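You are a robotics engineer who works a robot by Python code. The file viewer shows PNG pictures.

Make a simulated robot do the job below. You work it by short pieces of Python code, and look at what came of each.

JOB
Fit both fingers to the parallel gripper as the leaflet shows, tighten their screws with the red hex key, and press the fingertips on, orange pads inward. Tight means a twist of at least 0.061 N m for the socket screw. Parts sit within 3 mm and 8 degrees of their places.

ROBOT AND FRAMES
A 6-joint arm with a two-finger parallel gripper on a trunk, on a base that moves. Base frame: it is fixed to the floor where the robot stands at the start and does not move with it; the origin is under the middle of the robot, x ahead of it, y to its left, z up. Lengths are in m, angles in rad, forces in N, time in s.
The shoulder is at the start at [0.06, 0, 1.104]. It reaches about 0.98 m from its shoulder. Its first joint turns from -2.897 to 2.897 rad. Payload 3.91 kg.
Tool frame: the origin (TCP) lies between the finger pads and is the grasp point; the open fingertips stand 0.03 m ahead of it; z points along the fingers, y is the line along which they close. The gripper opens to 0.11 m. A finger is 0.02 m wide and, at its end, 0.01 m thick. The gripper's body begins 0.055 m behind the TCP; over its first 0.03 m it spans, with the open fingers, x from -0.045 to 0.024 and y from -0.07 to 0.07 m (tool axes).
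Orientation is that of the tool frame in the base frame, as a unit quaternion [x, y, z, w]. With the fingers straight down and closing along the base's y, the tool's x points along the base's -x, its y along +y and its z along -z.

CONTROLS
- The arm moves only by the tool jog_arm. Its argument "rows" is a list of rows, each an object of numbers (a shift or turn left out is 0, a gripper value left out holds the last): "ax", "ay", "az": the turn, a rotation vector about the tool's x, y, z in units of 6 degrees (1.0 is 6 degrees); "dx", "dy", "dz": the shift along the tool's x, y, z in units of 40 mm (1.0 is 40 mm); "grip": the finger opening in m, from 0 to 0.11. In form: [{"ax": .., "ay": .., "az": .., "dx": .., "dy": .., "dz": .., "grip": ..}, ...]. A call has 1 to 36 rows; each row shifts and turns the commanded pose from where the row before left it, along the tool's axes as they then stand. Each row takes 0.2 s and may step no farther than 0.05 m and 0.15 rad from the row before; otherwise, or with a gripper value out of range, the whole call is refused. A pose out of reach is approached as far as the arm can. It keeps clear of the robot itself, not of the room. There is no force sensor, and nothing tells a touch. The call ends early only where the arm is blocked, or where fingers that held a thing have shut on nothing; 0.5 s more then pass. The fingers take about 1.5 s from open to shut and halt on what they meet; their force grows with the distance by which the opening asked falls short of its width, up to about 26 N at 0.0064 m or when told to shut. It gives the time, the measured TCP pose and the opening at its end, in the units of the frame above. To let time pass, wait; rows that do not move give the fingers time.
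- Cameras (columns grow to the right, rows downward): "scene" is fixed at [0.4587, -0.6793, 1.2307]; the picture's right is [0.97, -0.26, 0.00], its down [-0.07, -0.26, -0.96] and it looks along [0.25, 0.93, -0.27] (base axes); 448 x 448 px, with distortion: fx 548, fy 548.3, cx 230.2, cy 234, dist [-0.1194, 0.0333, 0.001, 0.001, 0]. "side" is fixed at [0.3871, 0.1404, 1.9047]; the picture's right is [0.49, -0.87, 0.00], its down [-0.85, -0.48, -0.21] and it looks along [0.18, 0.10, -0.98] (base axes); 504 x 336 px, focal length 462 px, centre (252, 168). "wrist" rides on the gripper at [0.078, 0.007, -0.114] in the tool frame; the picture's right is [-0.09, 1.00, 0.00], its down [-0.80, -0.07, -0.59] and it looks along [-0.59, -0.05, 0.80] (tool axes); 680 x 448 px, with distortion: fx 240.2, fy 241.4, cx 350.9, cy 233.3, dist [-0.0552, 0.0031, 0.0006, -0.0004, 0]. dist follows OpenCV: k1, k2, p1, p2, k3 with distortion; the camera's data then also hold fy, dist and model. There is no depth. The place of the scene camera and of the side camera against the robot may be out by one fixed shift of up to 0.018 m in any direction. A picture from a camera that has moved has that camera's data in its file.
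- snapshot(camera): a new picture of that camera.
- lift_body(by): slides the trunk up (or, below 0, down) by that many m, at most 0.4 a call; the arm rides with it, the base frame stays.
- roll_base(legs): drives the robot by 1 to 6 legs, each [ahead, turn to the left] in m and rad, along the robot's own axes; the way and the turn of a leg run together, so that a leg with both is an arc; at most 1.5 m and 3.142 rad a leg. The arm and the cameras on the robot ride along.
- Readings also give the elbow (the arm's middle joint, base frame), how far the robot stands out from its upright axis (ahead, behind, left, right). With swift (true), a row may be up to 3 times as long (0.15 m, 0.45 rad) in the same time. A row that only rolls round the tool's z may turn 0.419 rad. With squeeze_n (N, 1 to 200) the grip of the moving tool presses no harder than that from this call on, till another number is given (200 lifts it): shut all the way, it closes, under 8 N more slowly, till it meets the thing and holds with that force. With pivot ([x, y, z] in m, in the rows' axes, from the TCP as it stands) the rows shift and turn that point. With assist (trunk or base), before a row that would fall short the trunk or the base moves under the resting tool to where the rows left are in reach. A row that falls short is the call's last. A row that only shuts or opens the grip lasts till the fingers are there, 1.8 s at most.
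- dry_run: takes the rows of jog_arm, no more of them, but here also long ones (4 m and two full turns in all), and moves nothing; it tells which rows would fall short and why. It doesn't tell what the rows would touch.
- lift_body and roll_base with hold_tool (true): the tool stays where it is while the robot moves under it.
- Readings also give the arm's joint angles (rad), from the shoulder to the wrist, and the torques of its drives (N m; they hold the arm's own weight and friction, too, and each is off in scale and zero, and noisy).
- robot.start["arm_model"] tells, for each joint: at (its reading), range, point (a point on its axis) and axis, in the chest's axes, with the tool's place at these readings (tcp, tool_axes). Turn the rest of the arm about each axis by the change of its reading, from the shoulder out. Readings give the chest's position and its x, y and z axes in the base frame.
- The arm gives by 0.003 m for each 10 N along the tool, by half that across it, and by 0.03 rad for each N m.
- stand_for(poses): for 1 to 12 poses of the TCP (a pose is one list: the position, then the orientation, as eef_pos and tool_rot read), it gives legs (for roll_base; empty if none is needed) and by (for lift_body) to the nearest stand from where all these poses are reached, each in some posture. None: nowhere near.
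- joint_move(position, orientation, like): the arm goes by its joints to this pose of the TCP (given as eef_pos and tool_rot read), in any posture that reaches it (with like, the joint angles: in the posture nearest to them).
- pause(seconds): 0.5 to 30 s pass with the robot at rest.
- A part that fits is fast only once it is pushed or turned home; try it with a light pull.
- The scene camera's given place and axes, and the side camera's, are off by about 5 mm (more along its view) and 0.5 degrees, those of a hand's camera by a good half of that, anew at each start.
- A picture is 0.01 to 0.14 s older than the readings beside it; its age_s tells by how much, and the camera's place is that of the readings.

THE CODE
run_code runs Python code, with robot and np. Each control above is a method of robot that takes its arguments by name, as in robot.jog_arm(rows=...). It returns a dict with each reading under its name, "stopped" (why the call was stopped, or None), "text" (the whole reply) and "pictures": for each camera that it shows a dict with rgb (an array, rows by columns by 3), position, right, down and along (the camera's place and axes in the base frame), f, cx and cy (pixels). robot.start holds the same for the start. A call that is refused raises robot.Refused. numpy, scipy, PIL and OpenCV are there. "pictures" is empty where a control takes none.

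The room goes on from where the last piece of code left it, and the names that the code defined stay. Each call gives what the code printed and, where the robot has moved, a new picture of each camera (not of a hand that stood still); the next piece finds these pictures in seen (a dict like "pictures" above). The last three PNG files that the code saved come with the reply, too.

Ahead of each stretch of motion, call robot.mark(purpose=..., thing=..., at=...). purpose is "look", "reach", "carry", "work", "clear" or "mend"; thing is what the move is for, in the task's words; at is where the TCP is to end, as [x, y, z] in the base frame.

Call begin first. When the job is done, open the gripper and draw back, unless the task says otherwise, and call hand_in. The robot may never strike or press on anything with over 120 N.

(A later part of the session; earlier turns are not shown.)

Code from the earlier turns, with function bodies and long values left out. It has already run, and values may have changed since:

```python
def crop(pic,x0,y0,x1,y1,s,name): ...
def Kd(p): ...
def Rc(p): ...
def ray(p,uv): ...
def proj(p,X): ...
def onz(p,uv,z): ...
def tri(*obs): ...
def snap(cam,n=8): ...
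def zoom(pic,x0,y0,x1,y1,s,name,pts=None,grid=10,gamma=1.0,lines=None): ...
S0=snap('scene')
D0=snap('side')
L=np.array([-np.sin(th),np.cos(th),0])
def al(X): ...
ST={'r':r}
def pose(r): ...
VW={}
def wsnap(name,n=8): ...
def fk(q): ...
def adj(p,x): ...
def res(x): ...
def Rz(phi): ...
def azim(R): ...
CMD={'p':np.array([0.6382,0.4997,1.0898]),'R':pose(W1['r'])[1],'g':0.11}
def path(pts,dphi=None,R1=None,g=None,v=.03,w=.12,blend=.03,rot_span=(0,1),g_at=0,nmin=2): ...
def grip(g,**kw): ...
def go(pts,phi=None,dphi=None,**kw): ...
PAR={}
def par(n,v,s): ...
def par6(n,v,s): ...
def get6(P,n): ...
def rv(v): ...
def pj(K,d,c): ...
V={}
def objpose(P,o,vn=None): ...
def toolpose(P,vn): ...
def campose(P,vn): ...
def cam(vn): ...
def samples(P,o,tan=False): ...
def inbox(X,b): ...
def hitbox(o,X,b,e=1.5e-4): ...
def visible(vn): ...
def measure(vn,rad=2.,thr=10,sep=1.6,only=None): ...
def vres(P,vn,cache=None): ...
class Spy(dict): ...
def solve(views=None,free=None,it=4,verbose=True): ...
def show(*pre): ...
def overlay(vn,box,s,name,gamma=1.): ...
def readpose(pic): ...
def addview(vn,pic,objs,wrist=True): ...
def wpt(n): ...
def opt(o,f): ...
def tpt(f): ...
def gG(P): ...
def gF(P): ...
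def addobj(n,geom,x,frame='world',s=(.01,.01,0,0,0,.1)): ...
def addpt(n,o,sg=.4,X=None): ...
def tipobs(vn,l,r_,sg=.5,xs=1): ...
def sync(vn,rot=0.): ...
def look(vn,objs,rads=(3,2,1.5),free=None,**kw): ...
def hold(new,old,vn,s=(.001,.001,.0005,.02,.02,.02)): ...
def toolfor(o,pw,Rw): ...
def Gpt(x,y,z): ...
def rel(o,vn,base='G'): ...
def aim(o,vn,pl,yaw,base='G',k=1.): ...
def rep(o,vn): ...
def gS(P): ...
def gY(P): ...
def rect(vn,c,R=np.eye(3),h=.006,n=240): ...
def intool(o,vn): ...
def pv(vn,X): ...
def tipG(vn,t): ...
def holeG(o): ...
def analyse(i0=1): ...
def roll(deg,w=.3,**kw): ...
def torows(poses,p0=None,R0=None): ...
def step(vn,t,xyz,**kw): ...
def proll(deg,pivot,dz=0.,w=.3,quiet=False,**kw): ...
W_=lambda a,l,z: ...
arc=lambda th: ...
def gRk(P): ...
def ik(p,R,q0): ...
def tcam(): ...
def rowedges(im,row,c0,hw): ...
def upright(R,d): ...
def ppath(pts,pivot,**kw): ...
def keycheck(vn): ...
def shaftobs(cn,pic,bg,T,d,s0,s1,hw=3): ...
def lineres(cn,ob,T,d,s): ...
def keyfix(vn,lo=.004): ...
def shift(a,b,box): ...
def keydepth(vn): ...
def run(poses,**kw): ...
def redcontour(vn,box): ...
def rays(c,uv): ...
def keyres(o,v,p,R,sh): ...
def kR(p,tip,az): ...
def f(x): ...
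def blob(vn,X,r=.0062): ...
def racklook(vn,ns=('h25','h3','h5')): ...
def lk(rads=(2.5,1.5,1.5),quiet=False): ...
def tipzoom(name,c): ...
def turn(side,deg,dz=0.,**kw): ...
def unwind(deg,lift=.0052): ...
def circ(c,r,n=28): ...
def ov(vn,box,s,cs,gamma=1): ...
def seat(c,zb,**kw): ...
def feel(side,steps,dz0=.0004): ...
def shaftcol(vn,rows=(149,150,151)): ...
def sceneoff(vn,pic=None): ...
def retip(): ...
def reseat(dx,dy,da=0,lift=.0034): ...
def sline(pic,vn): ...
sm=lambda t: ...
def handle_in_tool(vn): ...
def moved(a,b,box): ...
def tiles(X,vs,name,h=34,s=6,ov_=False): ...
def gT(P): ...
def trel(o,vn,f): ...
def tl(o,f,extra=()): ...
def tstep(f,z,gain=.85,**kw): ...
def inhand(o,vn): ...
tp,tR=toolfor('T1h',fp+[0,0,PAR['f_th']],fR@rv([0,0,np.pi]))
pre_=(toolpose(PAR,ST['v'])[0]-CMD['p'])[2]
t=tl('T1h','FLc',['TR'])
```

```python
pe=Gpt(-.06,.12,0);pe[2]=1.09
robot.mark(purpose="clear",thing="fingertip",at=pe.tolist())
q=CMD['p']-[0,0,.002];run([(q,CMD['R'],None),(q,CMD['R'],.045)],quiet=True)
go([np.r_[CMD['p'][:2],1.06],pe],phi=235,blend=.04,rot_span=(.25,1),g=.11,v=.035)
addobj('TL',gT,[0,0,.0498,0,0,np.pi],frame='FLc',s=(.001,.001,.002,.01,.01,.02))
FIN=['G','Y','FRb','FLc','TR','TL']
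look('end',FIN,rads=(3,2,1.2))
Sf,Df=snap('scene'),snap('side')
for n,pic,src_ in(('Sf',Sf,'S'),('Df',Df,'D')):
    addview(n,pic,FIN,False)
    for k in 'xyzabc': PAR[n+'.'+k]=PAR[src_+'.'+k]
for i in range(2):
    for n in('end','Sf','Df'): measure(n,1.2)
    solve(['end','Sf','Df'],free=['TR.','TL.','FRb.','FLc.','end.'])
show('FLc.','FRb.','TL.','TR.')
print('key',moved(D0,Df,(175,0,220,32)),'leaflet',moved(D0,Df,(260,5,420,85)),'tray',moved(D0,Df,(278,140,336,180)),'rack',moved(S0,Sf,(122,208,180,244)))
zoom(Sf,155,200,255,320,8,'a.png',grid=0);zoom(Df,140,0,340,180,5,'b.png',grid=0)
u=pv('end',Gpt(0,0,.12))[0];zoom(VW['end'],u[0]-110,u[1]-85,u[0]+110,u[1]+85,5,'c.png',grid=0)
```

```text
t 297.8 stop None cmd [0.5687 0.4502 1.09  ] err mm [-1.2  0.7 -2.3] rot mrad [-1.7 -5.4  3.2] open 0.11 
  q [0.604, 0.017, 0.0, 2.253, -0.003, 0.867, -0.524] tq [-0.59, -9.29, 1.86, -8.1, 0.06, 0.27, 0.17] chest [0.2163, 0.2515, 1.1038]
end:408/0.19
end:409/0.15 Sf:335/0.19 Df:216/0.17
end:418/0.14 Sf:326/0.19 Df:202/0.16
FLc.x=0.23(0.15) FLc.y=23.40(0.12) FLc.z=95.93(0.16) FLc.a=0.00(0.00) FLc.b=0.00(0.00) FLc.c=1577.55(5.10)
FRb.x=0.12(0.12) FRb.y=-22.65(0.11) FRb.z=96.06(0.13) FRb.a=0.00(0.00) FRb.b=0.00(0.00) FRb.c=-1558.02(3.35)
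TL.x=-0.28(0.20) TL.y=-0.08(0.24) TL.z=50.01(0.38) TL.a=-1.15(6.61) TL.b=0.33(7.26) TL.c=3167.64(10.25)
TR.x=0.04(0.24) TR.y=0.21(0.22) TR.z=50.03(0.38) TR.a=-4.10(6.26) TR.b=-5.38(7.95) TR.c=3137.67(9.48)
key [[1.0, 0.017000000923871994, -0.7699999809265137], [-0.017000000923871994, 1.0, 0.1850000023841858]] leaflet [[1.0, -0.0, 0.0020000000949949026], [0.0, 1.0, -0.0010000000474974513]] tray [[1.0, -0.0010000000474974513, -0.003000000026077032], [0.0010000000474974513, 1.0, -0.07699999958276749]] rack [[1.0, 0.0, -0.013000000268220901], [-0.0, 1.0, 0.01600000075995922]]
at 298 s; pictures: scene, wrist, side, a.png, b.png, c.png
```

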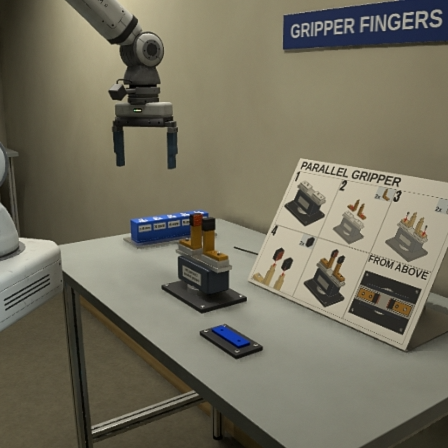

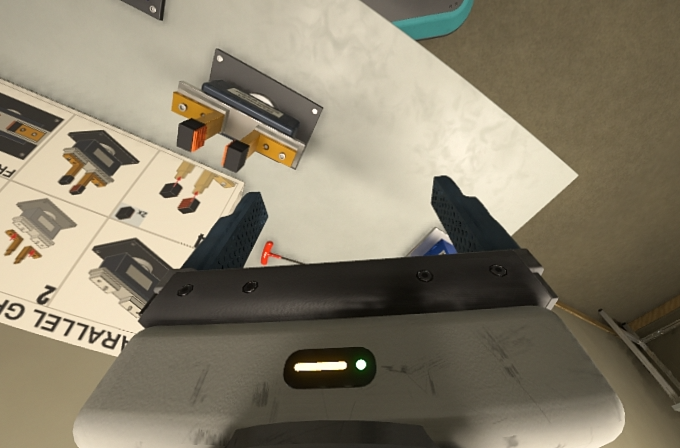

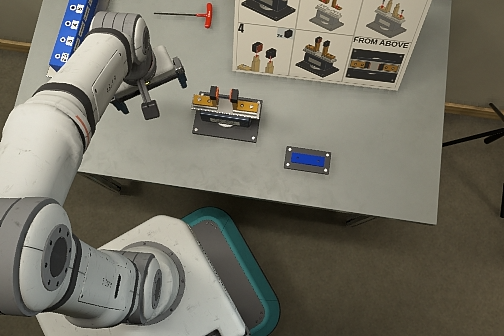

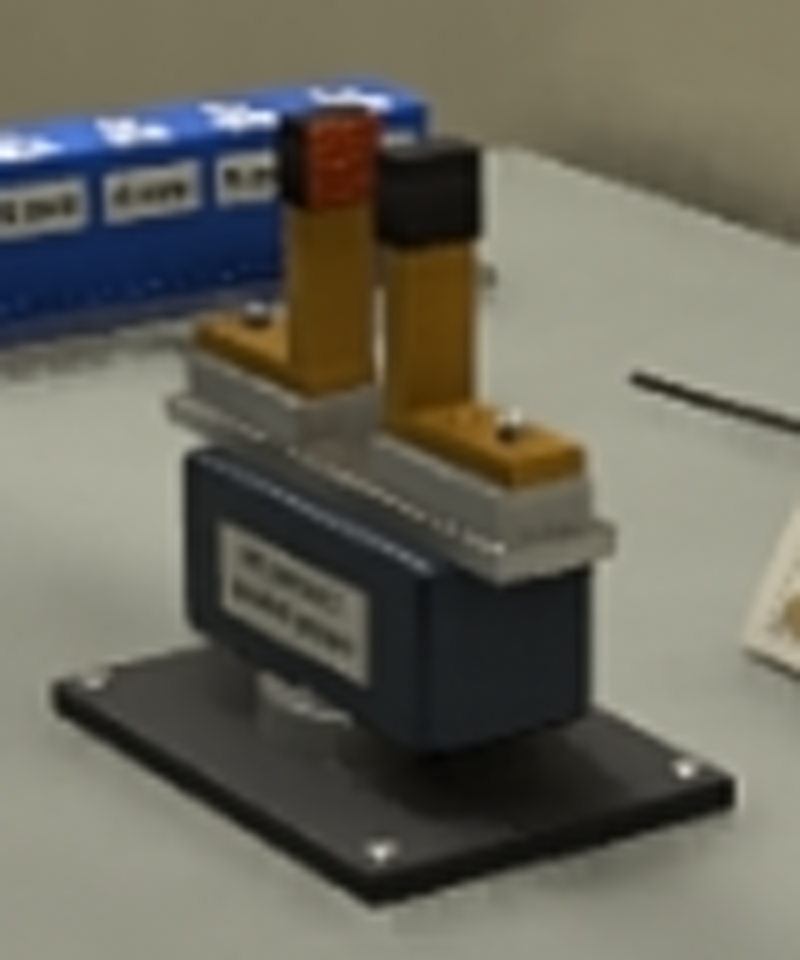

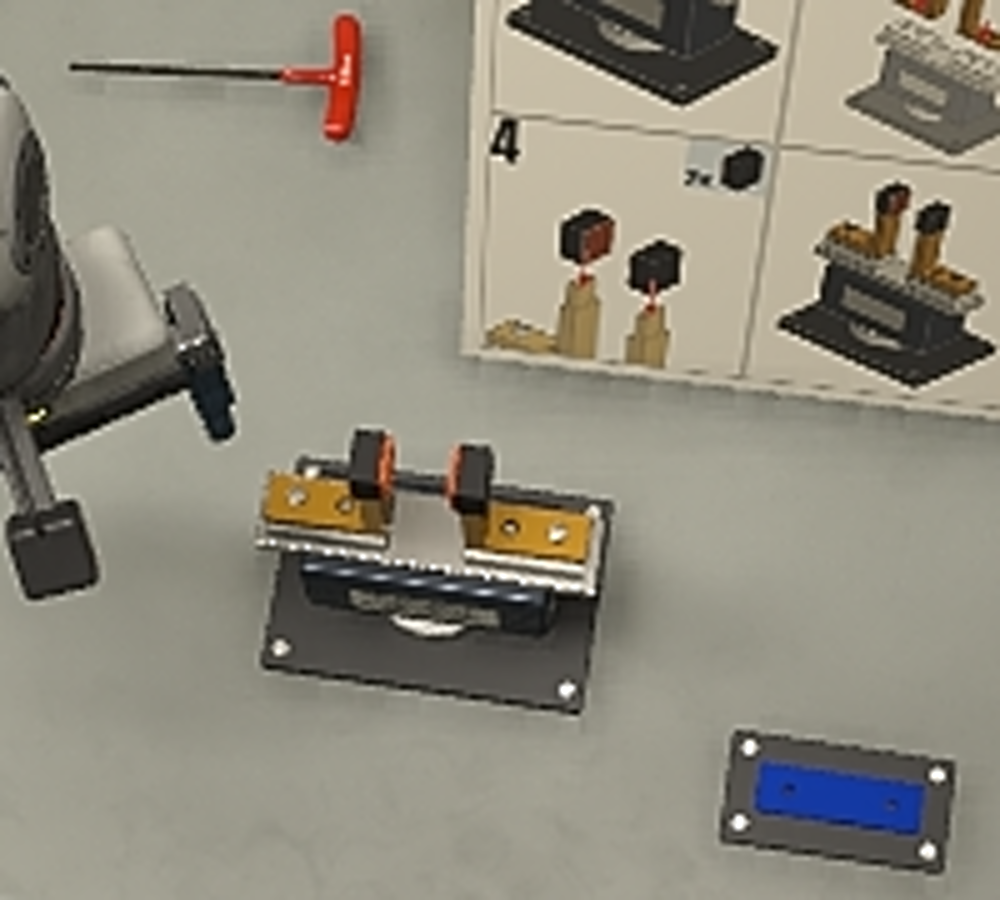

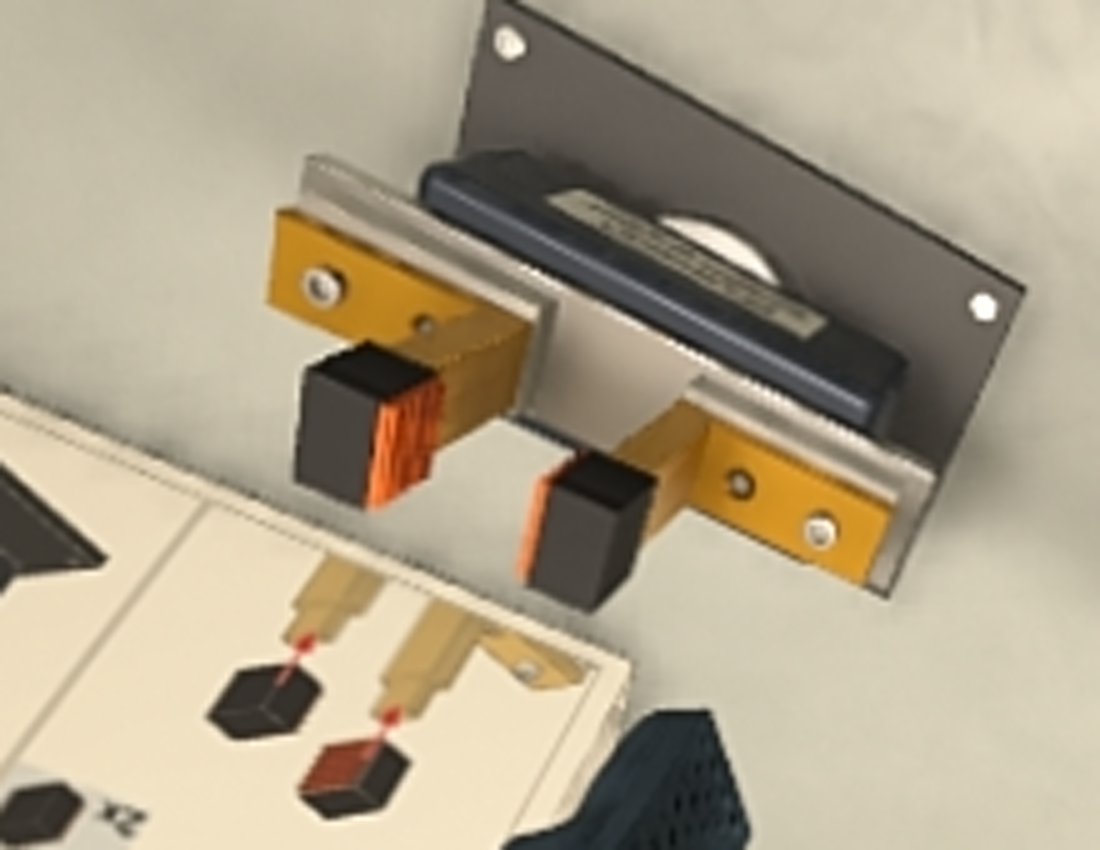

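Request:
hand_in()

```text
Handed in.
```

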